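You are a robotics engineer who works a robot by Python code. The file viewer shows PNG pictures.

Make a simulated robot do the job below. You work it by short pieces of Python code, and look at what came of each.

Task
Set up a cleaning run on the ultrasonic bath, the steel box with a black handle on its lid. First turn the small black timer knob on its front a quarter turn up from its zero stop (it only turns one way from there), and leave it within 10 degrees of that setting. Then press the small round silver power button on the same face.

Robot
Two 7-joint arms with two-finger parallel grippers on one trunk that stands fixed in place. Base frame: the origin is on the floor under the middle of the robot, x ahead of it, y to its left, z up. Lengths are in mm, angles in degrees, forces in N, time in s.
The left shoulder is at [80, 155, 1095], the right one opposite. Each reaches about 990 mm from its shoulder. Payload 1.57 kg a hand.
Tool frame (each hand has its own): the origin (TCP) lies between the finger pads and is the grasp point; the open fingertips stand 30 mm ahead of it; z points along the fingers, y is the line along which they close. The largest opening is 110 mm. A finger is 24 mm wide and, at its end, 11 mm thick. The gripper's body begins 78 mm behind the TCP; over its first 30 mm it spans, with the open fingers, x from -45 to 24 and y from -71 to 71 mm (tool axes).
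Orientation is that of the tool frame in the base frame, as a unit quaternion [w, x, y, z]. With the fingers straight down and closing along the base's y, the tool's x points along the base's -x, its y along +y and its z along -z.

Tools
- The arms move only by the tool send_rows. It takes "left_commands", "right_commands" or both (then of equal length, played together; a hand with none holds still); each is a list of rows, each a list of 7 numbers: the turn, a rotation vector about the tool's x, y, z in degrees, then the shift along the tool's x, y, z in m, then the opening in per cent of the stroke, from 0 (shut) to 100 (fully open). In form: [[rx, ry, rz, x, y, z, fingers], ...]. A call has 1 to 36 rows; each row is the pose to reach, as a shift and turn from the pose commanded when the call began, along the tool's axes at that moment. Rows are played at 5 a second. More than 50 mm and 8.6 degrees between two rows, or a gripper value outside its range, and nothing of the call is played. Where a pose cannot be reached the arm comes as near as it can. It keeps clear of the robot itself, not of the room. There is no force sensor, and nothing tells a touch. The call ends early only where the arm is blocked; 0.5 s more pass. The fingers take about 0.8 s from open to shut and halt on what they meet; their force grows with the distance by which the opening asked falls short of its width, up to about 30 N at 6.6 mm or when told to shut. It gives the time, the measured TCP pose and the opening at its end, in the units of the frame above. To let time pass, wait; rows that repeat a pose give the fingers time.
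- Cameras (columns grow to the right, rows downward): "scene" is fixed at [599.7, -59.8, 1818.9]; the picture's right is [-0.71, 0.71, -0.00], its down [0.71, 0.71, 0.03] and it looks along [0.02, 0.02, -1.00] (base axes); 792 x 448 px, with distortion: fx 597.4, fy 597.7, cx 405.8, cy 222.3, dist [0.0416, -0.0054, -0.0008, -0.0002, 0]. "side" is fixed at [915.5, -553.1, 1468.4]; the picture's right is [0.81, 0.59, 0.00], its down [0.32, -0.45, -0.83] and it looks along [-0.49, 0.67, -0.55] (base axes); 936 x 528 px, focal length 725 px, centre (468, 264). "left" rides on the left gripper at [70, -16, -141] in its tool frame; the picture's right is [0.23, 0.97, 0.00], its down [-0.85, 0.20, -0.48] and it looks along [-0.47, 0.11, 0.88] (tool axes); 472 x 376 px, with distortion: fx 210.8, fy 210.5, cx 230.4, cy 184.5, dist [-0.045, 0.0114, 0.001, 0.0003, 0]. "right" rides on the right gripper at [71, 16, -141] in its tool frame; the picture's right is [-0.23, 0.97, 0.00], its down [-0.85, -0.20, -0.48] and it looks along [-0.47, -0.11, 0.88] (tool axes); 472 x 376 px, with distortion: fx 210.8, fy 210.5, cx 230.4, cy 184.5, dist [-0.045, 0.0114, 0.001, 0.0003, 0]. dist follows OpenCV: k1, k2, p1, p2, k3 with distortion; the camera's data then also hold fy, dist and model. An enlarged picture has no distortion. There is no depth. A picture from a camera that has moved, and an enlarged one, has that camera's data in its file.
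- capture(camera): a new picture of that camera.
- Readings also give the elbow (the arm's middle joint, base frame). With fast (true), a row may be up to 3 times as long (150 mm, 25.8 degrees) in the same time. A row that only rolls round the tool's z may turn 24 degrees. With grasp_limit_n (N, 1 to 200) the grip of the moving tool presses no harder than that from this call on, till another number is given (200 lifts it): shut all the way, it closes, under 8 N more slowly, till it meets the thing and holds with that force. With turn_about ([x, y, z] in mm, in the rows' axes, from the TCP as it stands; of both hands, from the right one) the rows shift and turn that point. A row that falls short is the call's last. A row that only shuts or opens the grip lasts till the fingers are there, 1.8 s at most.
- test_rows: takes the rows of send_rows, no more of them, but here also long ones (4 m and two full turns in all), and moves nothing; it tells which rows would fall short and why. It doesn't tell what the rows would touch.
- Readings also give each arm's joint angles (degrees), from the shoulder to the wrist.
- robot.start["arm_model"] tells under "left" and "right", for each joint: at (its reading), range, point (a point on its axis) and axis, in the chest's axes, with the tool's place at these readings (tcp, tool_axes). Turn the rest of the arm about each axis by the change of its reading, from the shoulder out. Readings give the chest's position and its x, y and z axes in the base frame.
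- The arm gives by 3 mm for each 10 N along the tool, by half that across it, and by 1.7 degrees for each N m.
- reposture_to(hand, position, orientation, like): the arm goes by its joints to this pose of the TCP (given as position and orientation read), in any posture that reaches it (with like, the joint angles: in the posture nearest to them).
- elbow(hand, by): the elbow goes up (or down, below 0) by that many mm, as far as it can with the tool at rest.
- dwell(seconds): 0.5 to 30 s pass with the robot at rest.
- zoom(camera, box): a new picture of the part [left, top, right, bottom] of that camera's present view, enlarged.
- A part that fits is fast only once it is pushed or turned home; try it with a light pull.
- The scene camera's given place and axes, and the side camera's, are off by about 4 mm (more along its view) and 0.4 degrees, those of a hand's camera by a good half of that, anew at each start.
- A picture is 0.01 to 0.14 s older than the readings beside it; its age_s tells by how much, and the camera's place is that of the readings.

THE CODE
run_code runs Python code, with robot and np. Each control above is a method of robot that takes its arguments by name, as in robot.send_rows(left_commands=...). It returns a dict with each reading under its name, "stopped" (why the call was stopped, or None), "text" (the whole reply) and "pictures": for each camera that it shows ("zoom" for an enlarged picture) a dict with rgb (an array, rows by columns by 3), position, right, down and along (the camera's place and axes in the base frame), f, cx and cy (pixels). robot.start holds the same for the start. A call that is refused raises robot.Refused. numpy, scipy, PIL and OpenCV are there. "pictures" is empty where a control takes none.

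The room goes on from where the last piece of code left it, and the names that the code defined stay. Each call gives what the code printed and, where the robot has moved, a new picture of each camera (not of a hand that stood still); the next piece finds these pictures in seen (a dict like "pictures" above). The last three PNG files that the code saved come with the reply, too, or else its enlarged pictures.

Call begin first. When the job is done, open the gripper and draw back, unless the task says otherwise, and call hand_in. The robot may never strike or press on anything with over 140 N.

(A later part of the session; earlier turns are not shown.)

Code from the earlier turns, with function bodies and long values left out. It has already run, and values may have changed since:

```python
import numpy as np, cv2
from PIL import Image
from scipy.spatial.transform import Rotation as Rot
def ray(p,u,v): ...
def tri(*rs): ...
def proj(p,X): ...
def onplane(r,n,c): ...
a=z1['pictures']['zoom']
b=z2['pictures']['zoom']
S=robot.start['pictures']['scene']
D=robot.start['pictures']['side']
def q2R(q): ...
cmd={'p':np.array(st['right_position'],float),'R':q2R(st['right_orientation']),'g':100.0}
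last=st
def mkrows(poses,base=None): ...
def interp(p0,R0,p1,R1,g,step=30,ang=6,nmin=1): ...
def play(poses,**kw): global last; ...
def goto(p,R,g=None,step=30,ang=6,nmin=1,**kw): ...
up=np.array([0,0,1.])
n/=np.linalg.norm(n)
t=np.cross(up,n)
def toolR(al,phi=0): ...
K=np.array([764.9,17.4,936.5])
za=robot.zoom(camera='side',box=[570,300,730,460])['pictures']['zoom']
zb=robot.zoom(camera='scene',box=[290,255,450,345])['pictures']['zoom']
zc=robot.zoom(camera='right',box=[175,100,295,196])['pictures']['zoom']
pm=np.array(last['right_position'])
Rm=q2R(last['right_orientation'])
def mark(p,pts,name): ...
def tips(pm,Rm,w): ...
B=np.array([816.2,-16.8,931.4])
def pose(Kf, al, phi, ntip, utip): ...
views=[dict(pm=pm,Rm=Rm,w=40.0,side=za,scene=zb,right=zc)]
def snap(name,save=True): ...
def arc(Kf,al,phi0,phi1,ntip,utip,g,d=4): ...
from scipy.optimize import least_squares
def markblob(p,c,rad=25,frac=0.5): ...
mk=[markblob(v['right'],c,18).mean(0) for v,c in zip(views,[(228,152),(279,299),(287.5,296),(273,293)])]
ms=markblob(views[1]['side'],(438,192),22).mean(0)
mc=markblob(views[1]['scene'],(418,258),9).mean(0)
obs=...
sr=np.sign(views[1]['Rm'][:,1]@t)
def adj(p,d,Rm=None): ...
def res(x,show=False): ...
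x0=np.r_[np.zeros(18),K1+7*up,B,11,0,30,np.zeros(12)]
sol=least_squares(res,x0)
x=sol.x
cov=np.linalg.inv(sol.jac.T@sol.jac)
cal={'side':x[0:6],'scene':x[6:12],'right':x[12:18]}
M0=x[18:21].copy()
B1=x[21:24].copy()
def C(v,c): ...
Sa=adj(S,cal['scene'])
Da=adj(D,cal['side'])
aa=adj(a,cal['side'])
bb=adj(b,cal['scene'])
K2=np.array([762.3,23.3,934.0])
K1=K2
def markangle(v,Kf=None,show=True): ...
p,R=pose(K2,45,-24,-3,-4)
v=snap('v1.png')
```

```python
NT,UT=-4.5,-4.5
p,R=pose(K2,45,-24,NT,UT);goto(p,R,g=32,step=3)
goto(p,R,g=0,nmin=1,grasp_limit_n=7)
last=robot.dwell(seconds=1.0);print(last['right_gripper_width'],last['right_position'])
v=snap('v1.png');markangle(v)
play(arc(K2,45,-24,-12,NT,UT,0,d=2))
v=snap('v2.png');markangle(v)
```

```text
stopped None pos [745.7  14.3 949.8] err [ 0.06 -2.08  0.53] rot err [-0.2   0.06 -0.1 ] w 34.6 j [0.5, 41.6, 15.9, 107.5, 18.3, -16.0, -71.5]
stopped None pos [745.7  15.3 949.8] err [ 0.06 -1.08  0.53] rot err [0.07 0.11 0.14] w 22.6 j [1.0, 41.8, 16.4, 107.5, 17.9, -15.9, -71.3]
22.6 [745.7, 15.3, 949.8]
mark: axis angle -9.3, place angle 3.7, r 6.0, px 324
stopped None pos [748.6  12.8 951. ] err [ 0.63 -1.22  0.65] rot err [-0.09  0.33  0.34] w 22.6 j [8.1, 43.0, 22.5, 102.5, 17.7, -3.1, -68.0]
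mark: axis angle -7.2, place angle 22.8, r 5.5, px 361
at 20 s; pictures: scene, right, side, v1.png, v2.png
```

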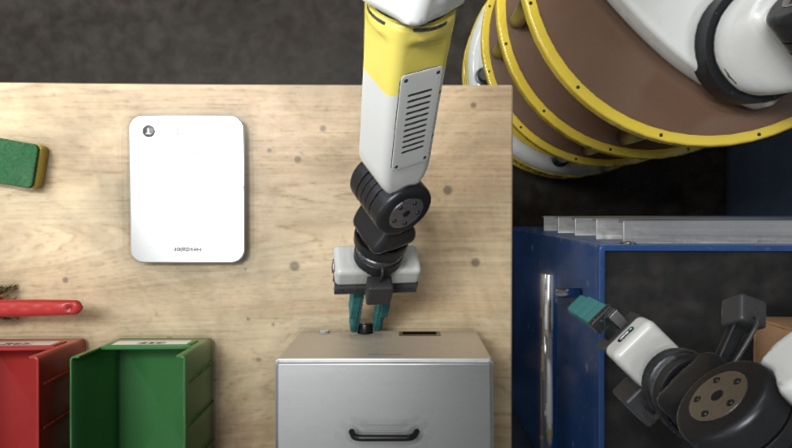

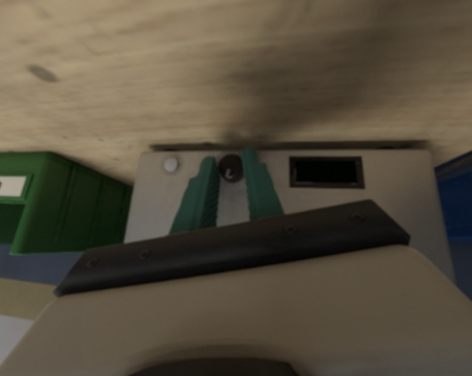

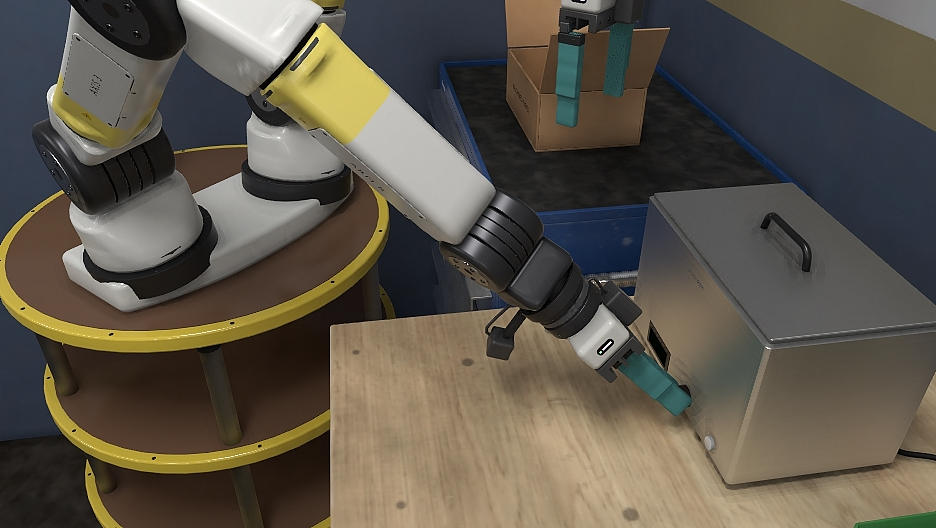

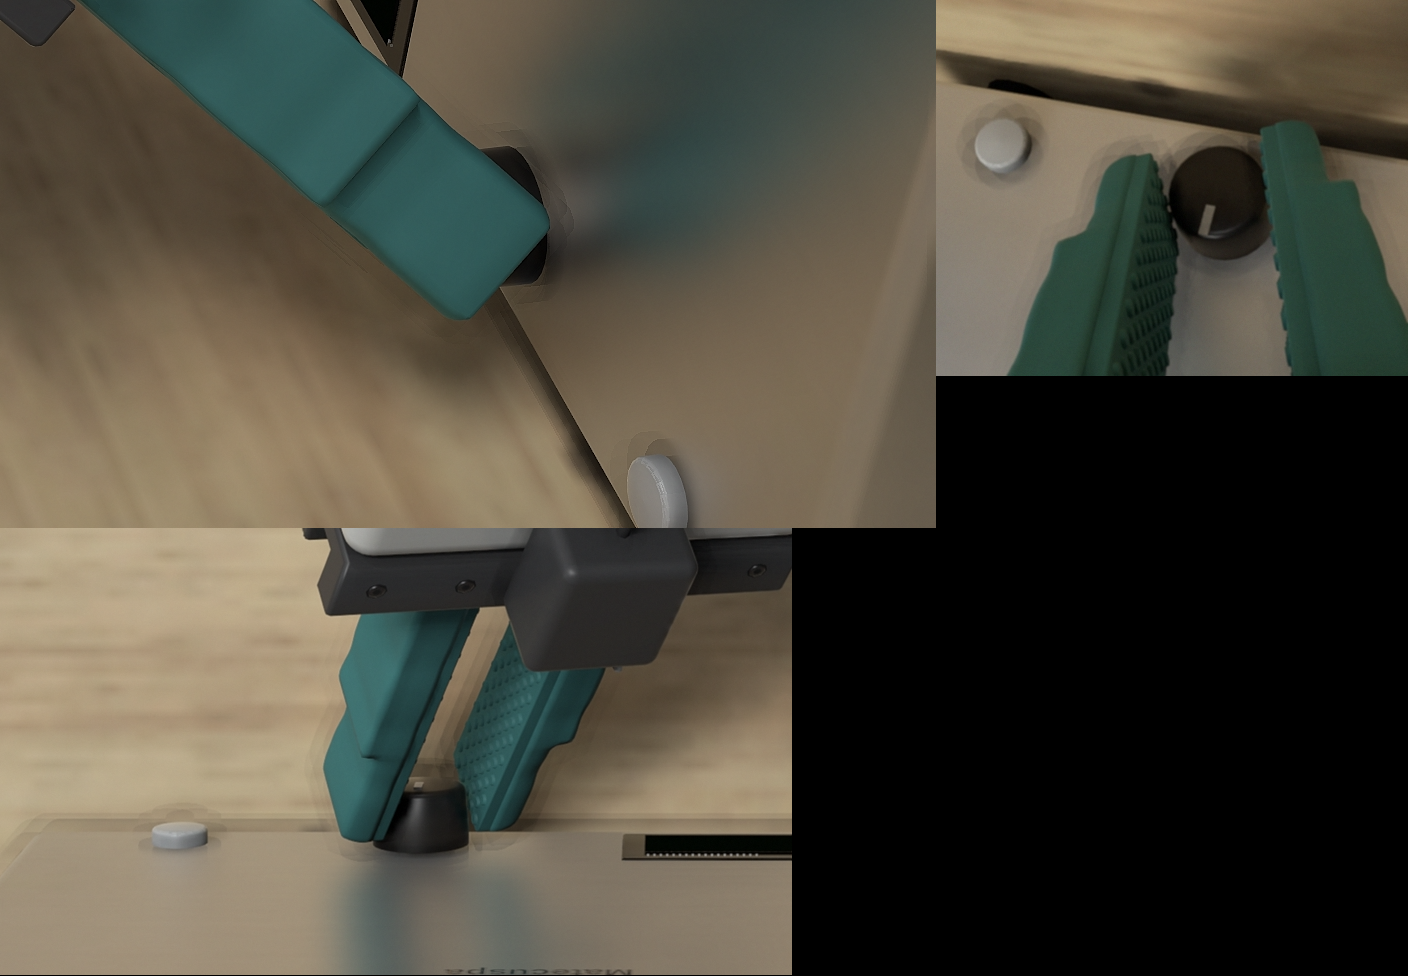

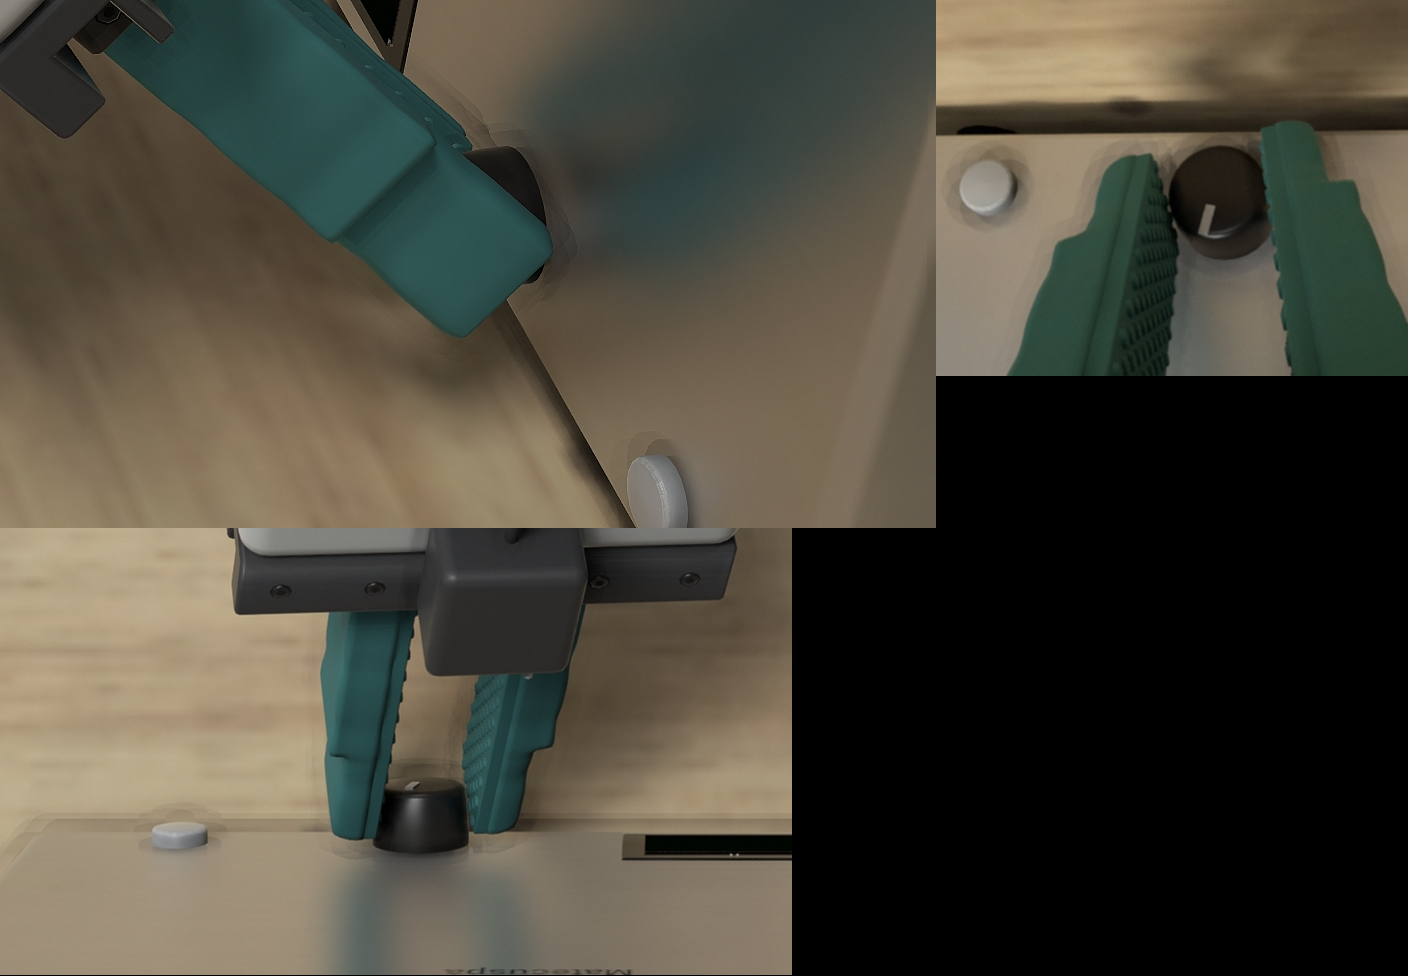

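```python
play(arc(K2,45,-12,21,NT,UT,0,d=3))
v=snap('v1.png');markangle(v)
goto(cmd['p'],cmd['R'],g=31,nmin=1)
last=robot.dwell(seconds=0.6);print(last['right_gripper_width'])
if last['right_gripper_width']>31:
    play(arc(K2,45,21,-22.5,NT,UT,31,d=4))
    v=snap('v2.png');markangle(v)
```

```text
stopped None pos [756.5   5.6 950.5] err [ 1.87 -1.69  0.9 ] rot err [-0.26  0.01  0.1 ] w 22.5 j [18.7, 51.7, 29.6, 86.3, 27.0, 28.8, -63.0]
mark: axis angle 44.1, place angle 68.8, r 7.5, px 316
stopped None pos [754.7   6.  951.5] err [ 0.07 -1.29  1.9 ] rot err [-0.29  0.18 -0.  ] w 33.7 j [18.6, 51.6, 29.6, 86.4, 27.1, 28.7, -63.0]
33.7
stopped None pos [746.6  15.3 950.7] err [ 0.68 -0.8   1.26] rot err [ 0.09 -0.16  0.  ] w 33.7 j [2.1, 41.9, 17.4, 106.9, 18.0, -14.4, -71.3]
mark: axis angle 44.1, place angle 56.6, r 6.7, px 281
at 26 s; pictures: scene, right, side, v1.png, v2.png
```

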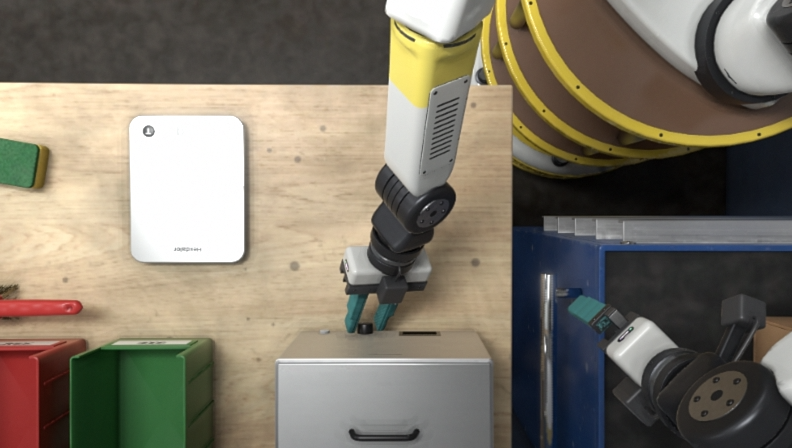

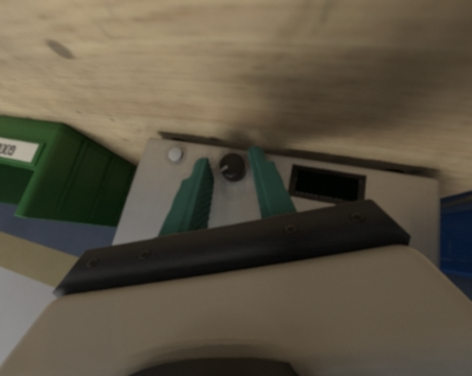

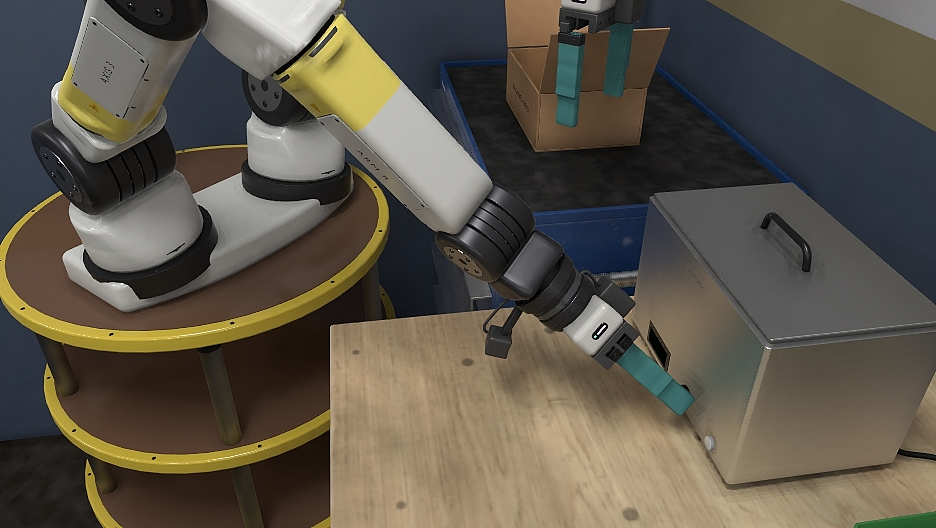

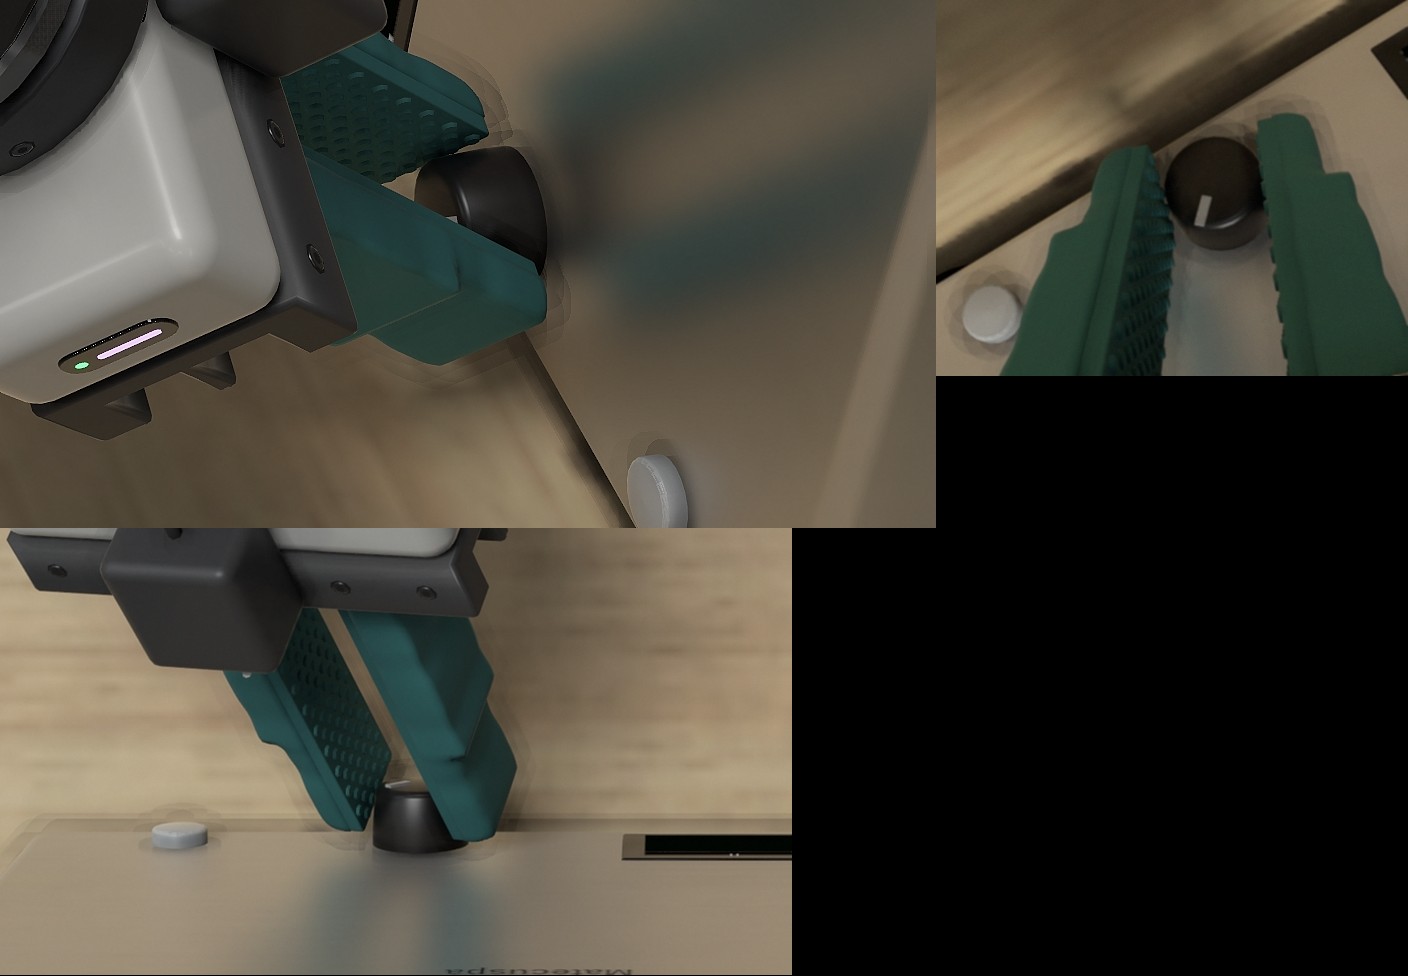

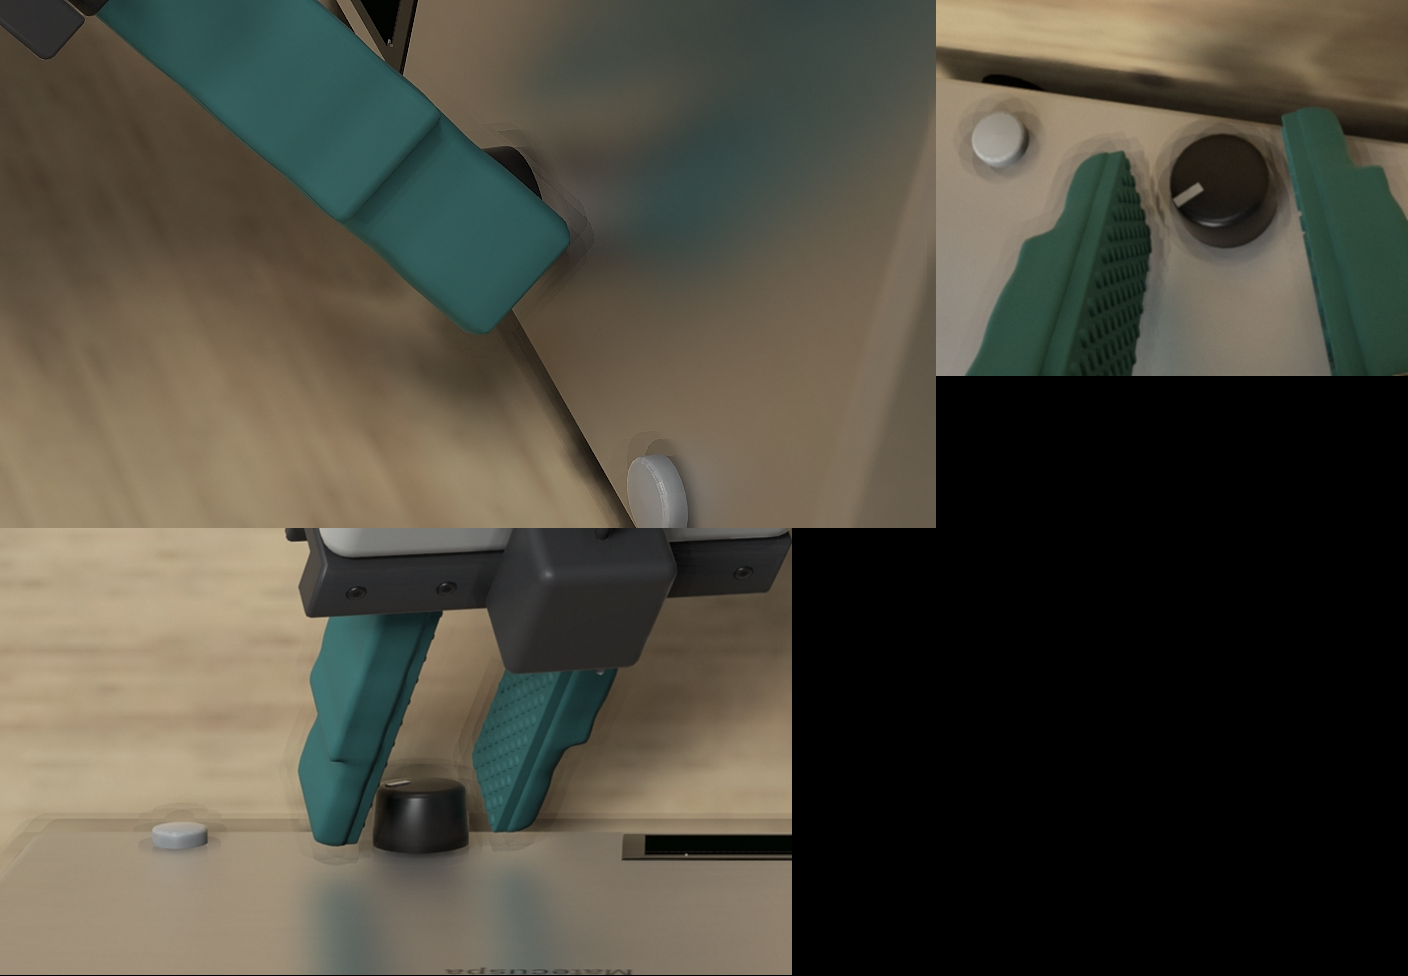

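```python
goto(cmd['p'],cmd['R'],g=0,nmin=1,grasp_limit_n=7)
last=robot.dwell(seconds=0.8);print(last['right_gripper_width'])
v=snap('v0.png',save=False);markangle(v)
play(arc(K2,45,-22.5,22.5,NT,UT,0,d=3))
v=snap('v1.png');markangle(v)
goto(cmd['p'],cmd['R'],g=31,nmin=1)
last=robot.dwell(seconds=0.6);print(last['right_gripper_width'])
if last['right_gripper_width']>31:
    p,R=pose(K2,45,22.5,22,10);goto(p,R,step=6)
    p,R=pose(K2,45,0,22,14);goto(p,R,g=36,step=6,ang=4)
    v=snap('v2.png');markangle(v)
```

```text
stopped None pos [746.   15.9 951.1] err [ 0.08 -0.2   1.66] rot err [0.22 0.36 0.32] w 22.8 j [1.8, 41.7, 17.1, 106.7, 18.3, -13.7, -71.4]
22.8
mark: axis angle 42.0, place angle 52.6, r 5.3, px 215
stopped None pos [757.4   4.4 951.6] err [ 2.49 -2.6   2.16] rot err [ 0.1  -0.35 -0.15] w 22.7 j [20.2, 52.7, 31.7, 85.8, 25.6, 29.1, -61.8]
mark: axis angle 86.3, place angle 109.3, r 8.1, px 315
stopped None pos [754.8   6.5 950.9] err [-0.11 -0.5   1.46] rot err [-0.06  0.08 -0.04] w 33.3 j [19.6, 52.5, 31.1, 85.5, 25.4, 29.6, -61.0]
33.3
stopped None pos [740.2 -15.7 964.9] err [ 0.23 -0.12  2.06] rot err [-0.2   0.01  0.03] w 33.3 j [22.5, 49.2, 31.5, 89.2, 27.3, 30.4, -63.3]
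stopped None pos [732.3  -8.2 969.7] err [ 0.73 -1.12  0.49] rot err [ 0.07 -0.    0.03] w 39.3 j [17.8, 41.9, 29.8, 101.4, 21.8, 8.7, -68.5]
mark: axis angle 98.6, place angle 38.1, r 24.7, px 63406
at 37 s; pictures: scene, right, side, v1.png, v2.png
```

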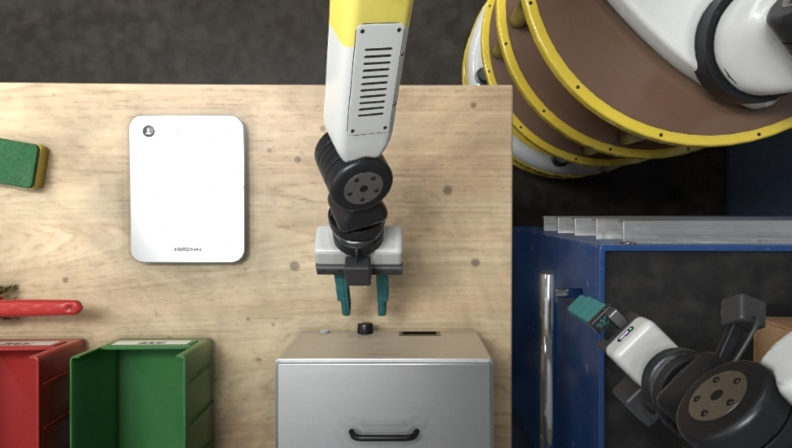

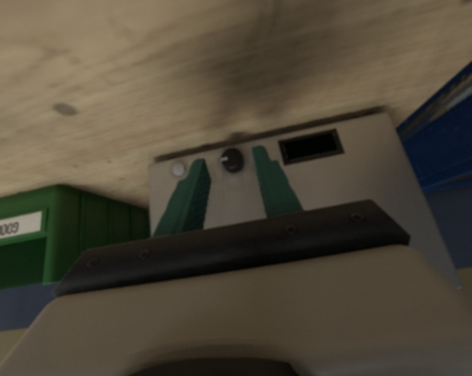

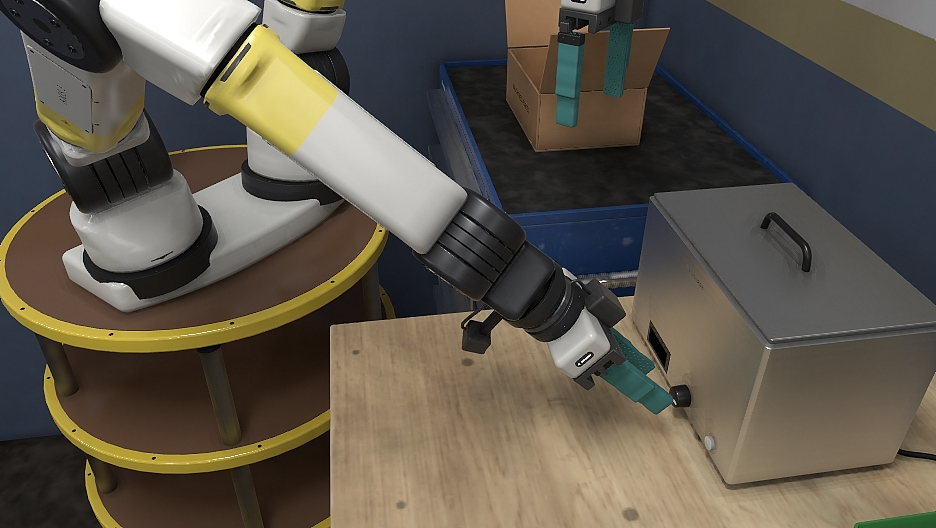

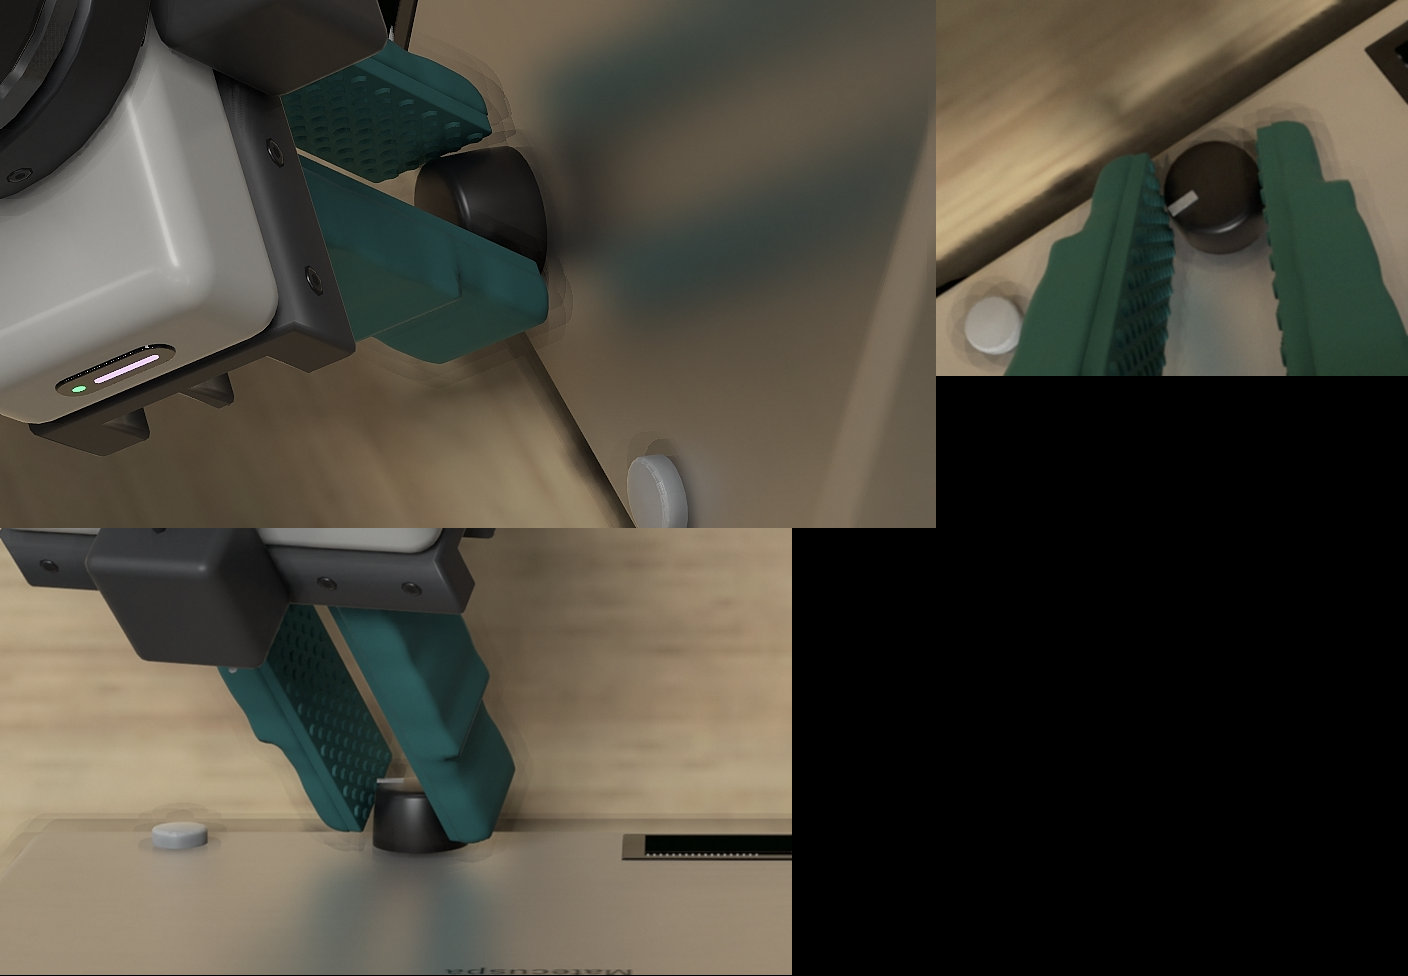

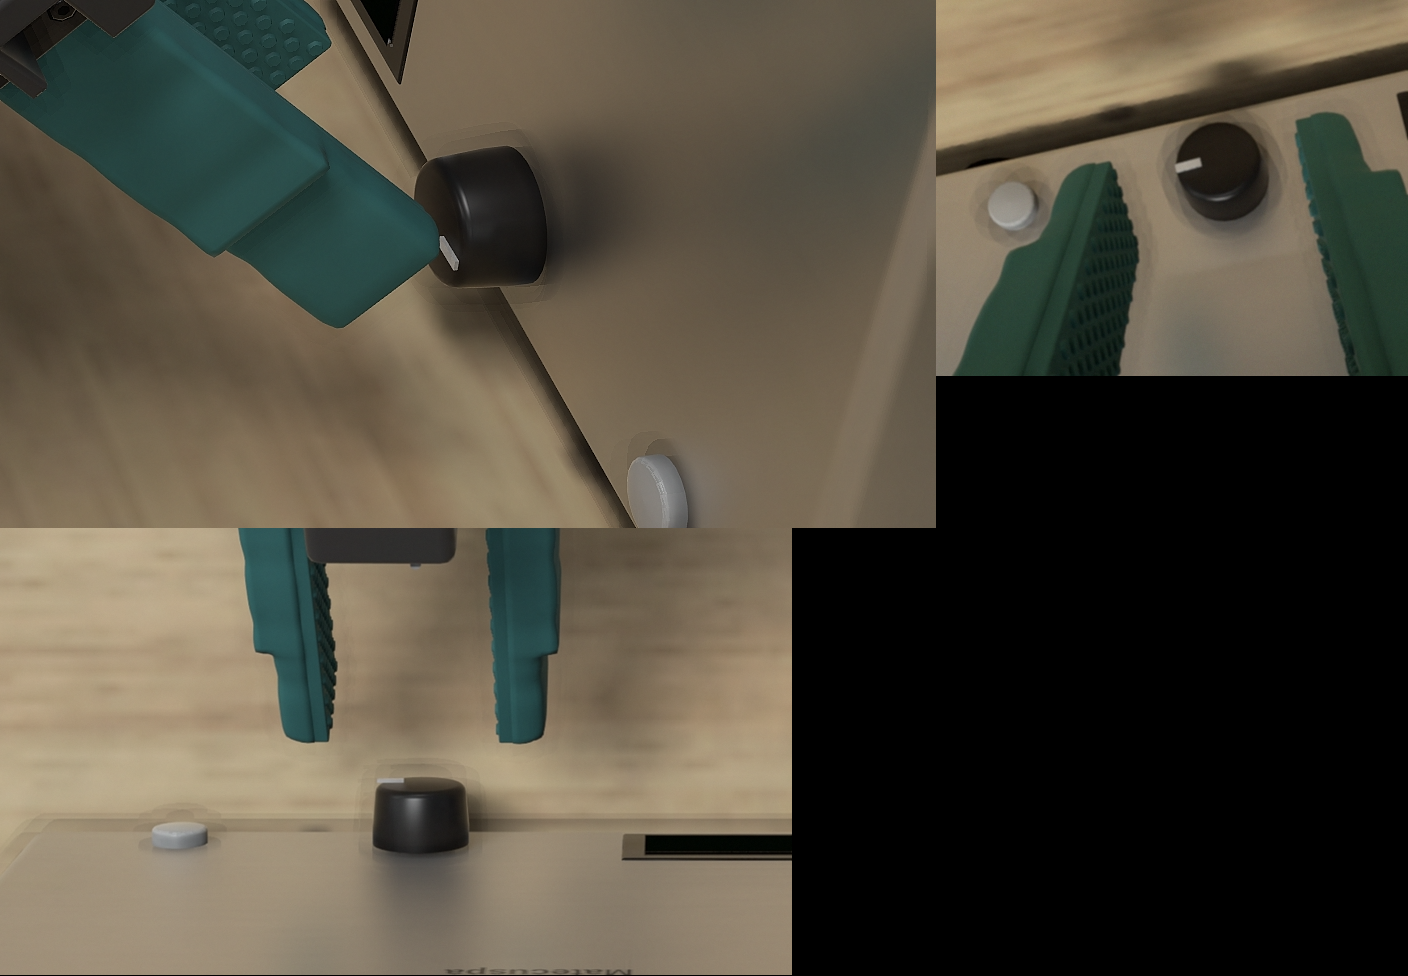

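```python
def rect(v,c='right',Kf=K2,half=16,s=14):
    p=C(v,c);N=2*half*s
    g=(np.arange(N)-N/2)/s
    X=Kf[None,None]+g[None,:,None]*t-g[:,None,None]*up
    d=X-p['position'];z=d@p['along']
    mx=(p['f']*(d@p['right'])/z+p['cx']).astype(np.float32);my=(p['f']*(d@p['down'])/z+p['cy']).astype(np.float32)
    return cv2.remap(np.ascontiguousarray(p['rgb']),mx,my,cv2.INTER_CUBIC)
def rang(im):
    g=im.astype(float);b=g[...,2];N=len(b)
    yy,xx=np.mgrid[:N,:N];m=np.hypot(xx-N/2,yy-N/2)<14*12
    th=0.8*cv2.GaussianBlur(b,(0,0),3)[m].max()
    nl,lab=cv2.connectedComponents((m&(b>th)).astype(np.uint8));i=max(range(1,nl),key=lambda i:(lab==i).sum());s=lab==i
    Q=np.column_stack([xx[s]-N/2,N/2-yy[s]]);e=np.linalg.eigh(np.cov(Q.T))[1][:,1];e*=np.sign(e@Q.mean(0))
    return np.degrees(np.arctan2(*e))
i0,i1=rect(views[1]),rect(views[-1]);print(rang(i0),rang(i1))
Image.fromarray(np.clip(np.hstack([i0,i1])*1.6,0,255).astype(np.uint8)).save('r.png')
Rb=toolR(45);E=np.array([-11,0,29.7])
def bpose(d,du=0,dt=0): return B1+n*d+up*du+t*dt-Rb@E
goto(K2+30*n+20*up-Rb[:,2]*30,Rb,step=10)
goto(cmd['p'],Rb,g=0,grasp_limit_n=20)
goto(bpose(35,8),Rb,step=15)
goto(bpose(4,-0.5,-0.7),Rb,step=6)
def snapb(name):
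    pm=np.array(last['right_position']);Rm=q2R(last['right_orientation'])
    d=dict(pm=pm,Rm=Rm,w=last['right_gripper_width'])
    d['side']=robot.zoom(camera='side',box=[630,395,786,483])['pictures']['zoom']
    d['scene']=robot.zoom(camera='scene',box=[290,290,422,365])['pictures']['zoom']
    d['right']=robot.zoom(camera='right',box=[190,105,390,265])['pictures']['zoom']
    ims=[d[k]['rgb'] for k in('side','scene','right')]
    can=np.zeros((976,1408,3),np.uint8)
    can[:ims[0].shape[0],:ims[0].shape[1]]=ims[0];can[528:528+ims[1].shape[0],:ims[1].shape[1]]=ims[1]
    can[:ims[2].shape[0],936:936+ims[2].shape[1]]=np.clip(ims[2]*1.6,0,255).astype(np.uint8)
    Image.fromarray(can).save(name)
    e=pm+Rm@E-B1;print('edge from button: n %.1f t %.1f up %.1f'%(e@n,e@t,e@up))
    return d
b0=snapb('v1.png')
```

```text
0.5347141215179211 87.03840793055694
stopped None pos [726.4 -14.5 975.7] err [ 0.52 -1.79  0.49] rot err [0.11 0.18 0.05] w 39.3 j [18.9, 40.7, 30.5, 102.5, 21.9, 9.1, -68.6]
stopped None pos [726.6 -14.1 976.9] err [ 0.72 -1.39  1.69] rot err [-0.26  0.14  0.04] w 0.1 j [18.3, 40.5, 29.8, 102.5, 21.8, 9.2, -68.2]
stopped None pos [770.2 -55.6 948.6] err [ 0.63 -0.45  0.73] rot err [-0.17  0.18  0.08] w 0.1 j [21.0, 47.1, 28.9, 93.1, 19.1, 14.3, -70.9]
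stopped None pos [790.8 -34.  939.4] err [-0.32 -1.15  0.03] rot err [-0.21  0.28  0.1 ] w 0.1 j [16.4, 50.0, 26.1, 88.0, 18.6, 15.1, -68.6]
edge from button: n 5.1 t -0.2 up -0.6
at 42 s; pictures: scene, right, side, r.png, v1.png
```

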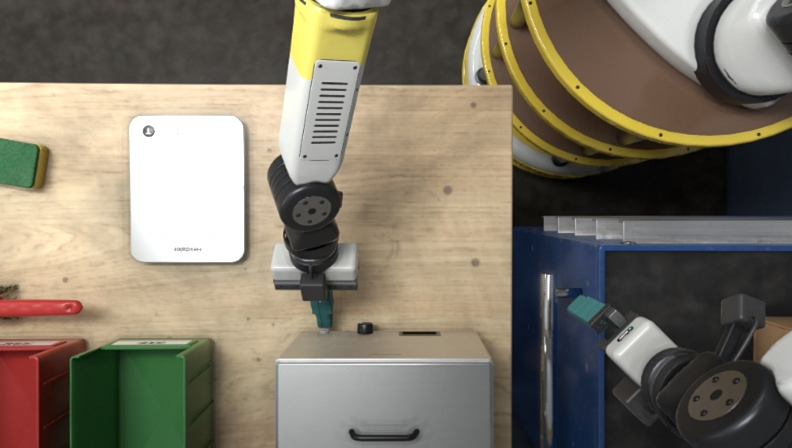

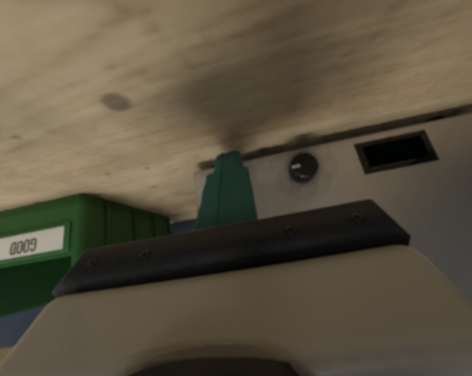

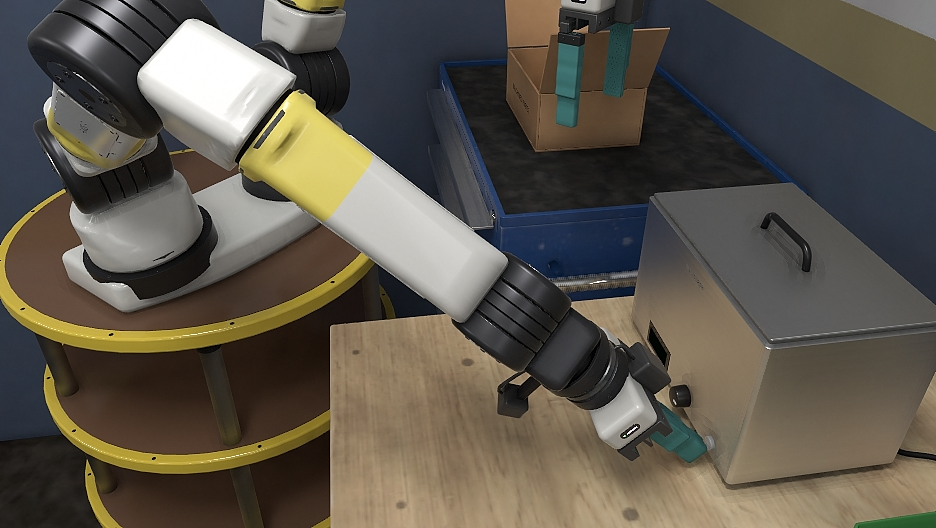

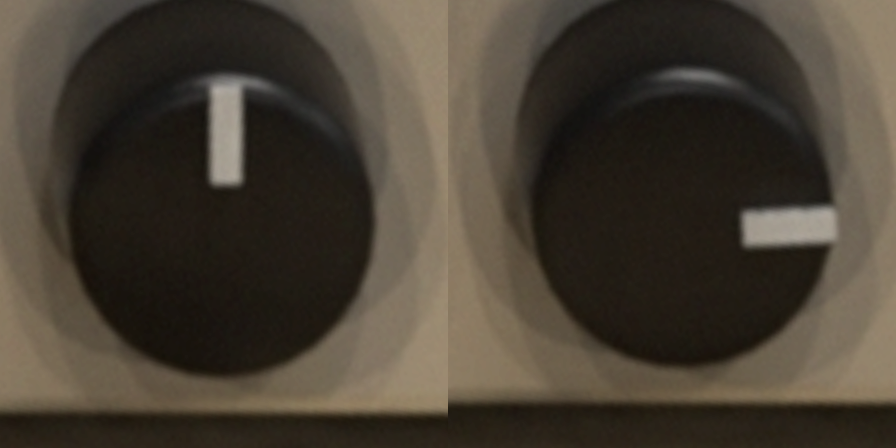

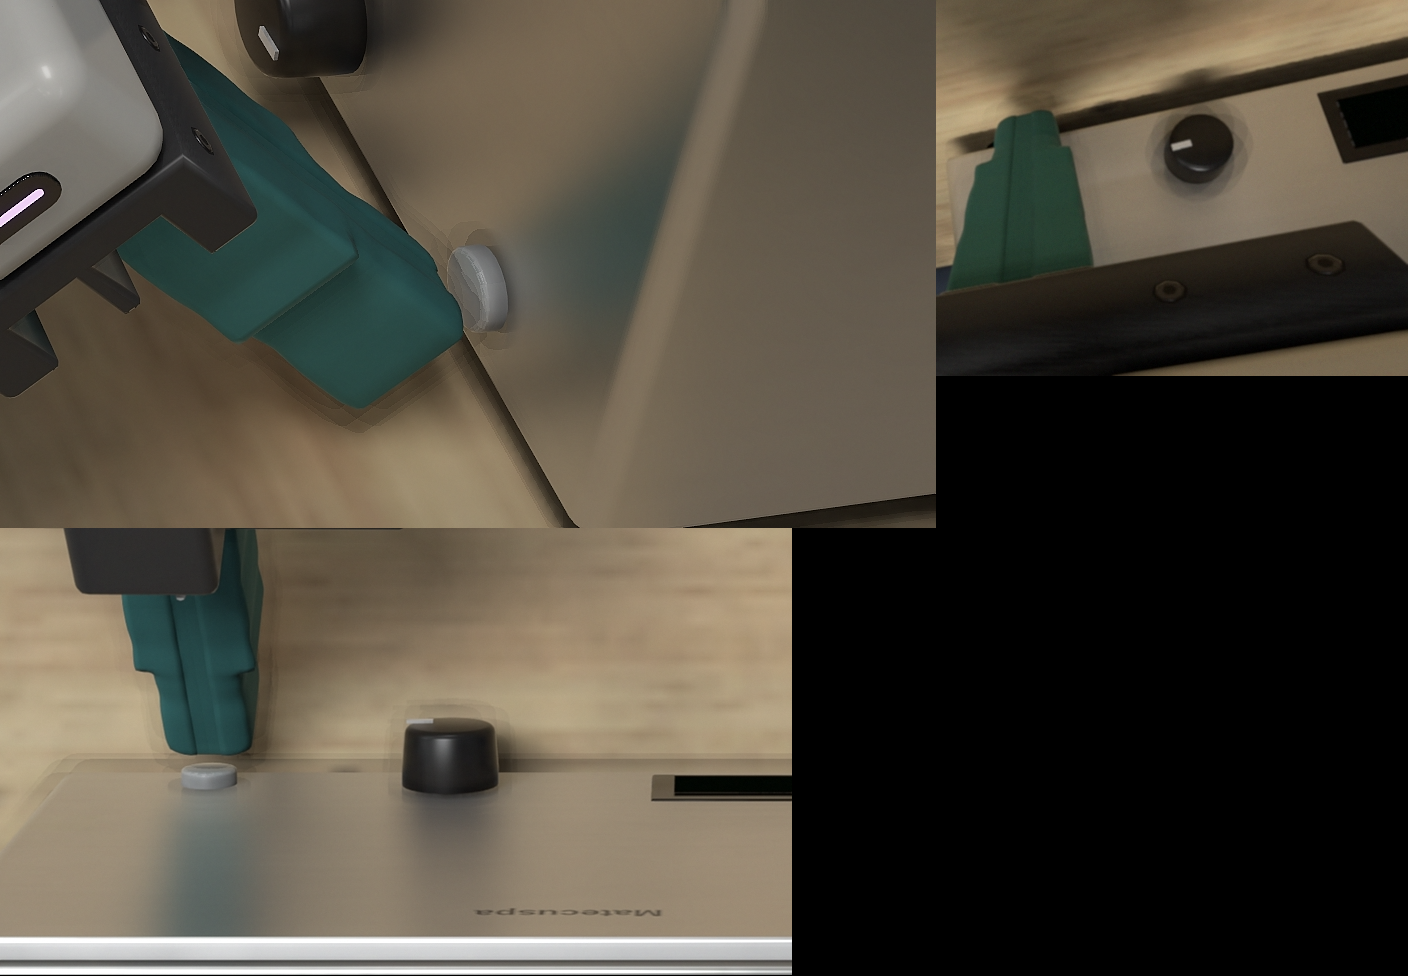

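```python
goto(bpose(0,-0.5,-0.7),Rb,step=1.5);b1=snapb('v1.png')
goto(bpose(-2,-0.5,-0.7),Rb,step=1);b2=snapb('v2.png')
```

```text
stopped None pos [794.8 -31.2 940.8] err [ 0.83 -1.16  1.43] rot err [-0.26  0.14  0.04] w 0.1 j [15.8, 50.2, 25.7, 87.3, 18.6, 15.3, -68.2]
edge from button: n 0.3 t 0.7 up 0.8
stopped None pos [795.4 -32.3 941.1] err [ 0.01 -3.67  1.73] rot err [-0.38  0.25 -0.12] w 0.1 j [15.5, 50.2, 25.5, 87.2, 18.6, 15.4, -68.0]
edge from button: n 0.7 t 2.0 up 1.0
at 45 s; pictures: scene, right, side, v1.png, v2.png
```

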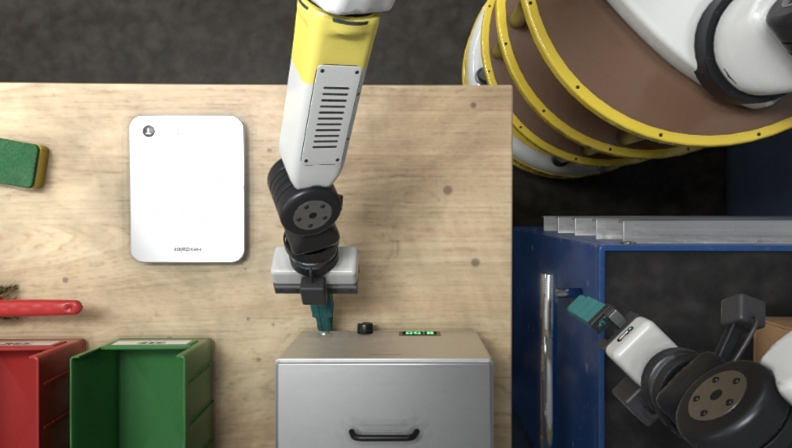

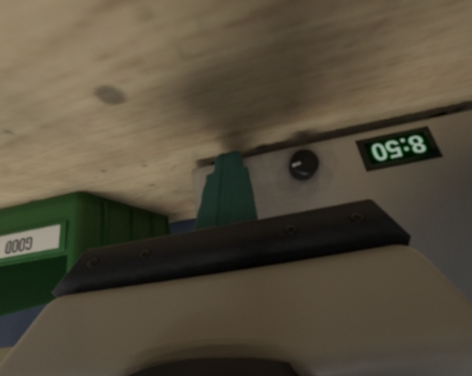

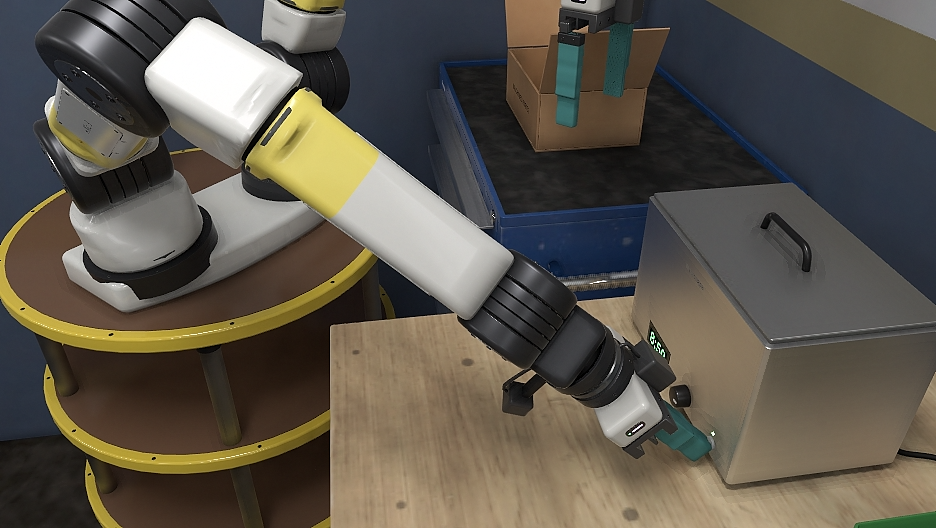

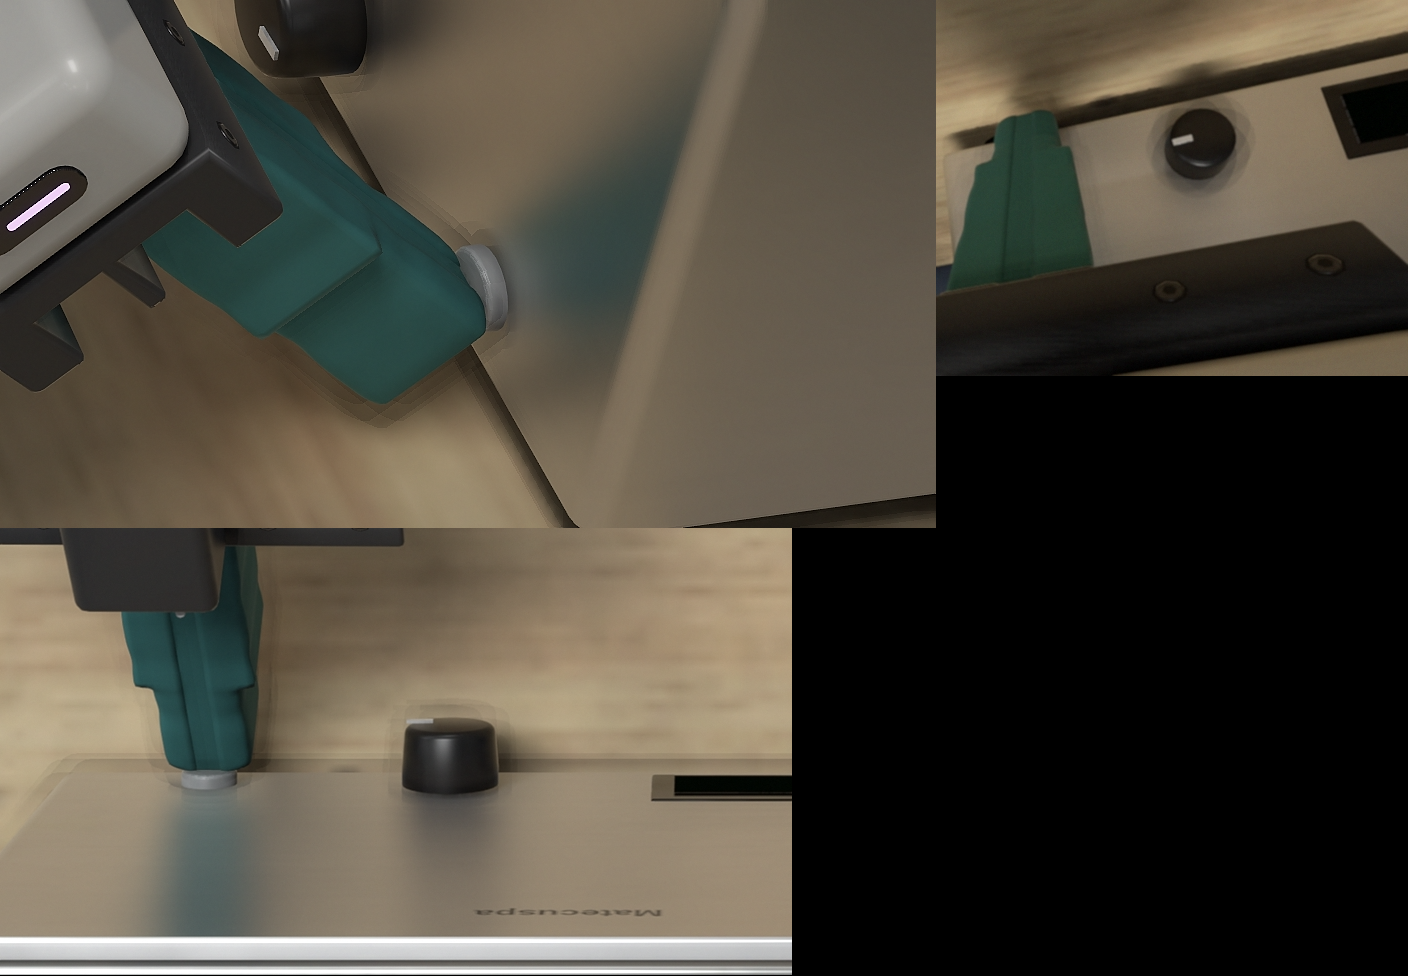

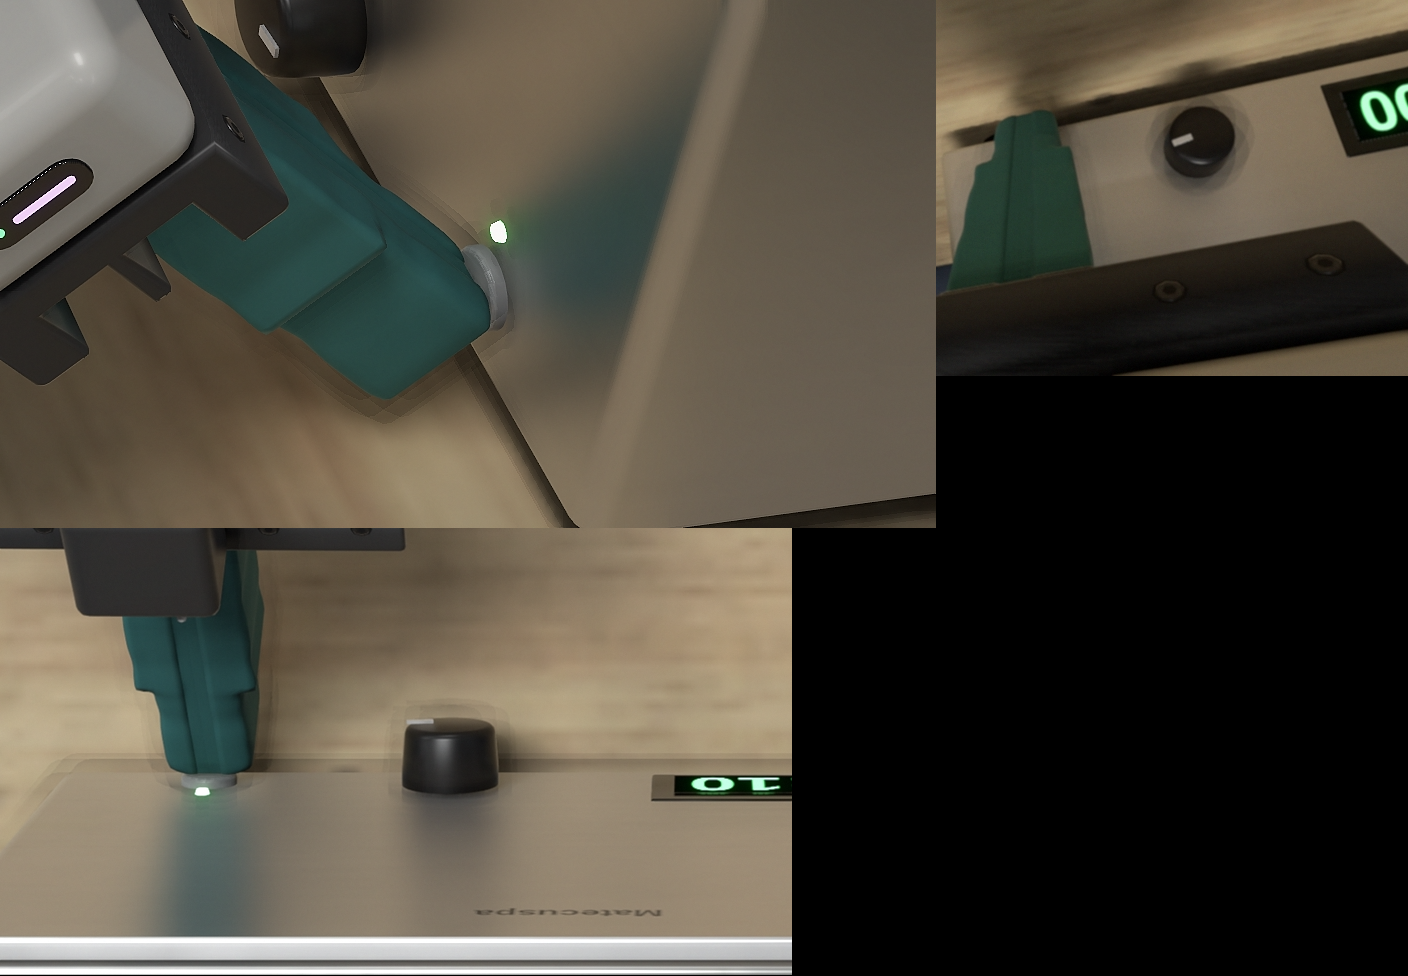

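```python
ps=interp(cmd['p'],Rb,bpose(25,2),Rb,0,step=15)
pe,_=pose(K2,45,0,60,50)
ps+=interp(ps[-1][0],Rb,pe,Rb,100,step=30)
play(ps)
v=snap('v1.png');i2=rect(v);print(last['clock'],rang(i2))
Image.fromarray(np.clip(np.hstack([i0,i1,i2])*1.6,0,255).astype(np.uint8)).save('r.png')
```

```text
stopped None pos [ 704.7  -33.7 1006.3] err [0.15 0.1  1.09] rot err [-0.08  0.1  -0.03] w 109.9 j [23.3, 35.3, 33.2, 106.4, 21.0, 11.4, -67.4]
48.8 -35.55181689990508
at 50 s; pictures: scene, right, side, v1.png, r.png
```

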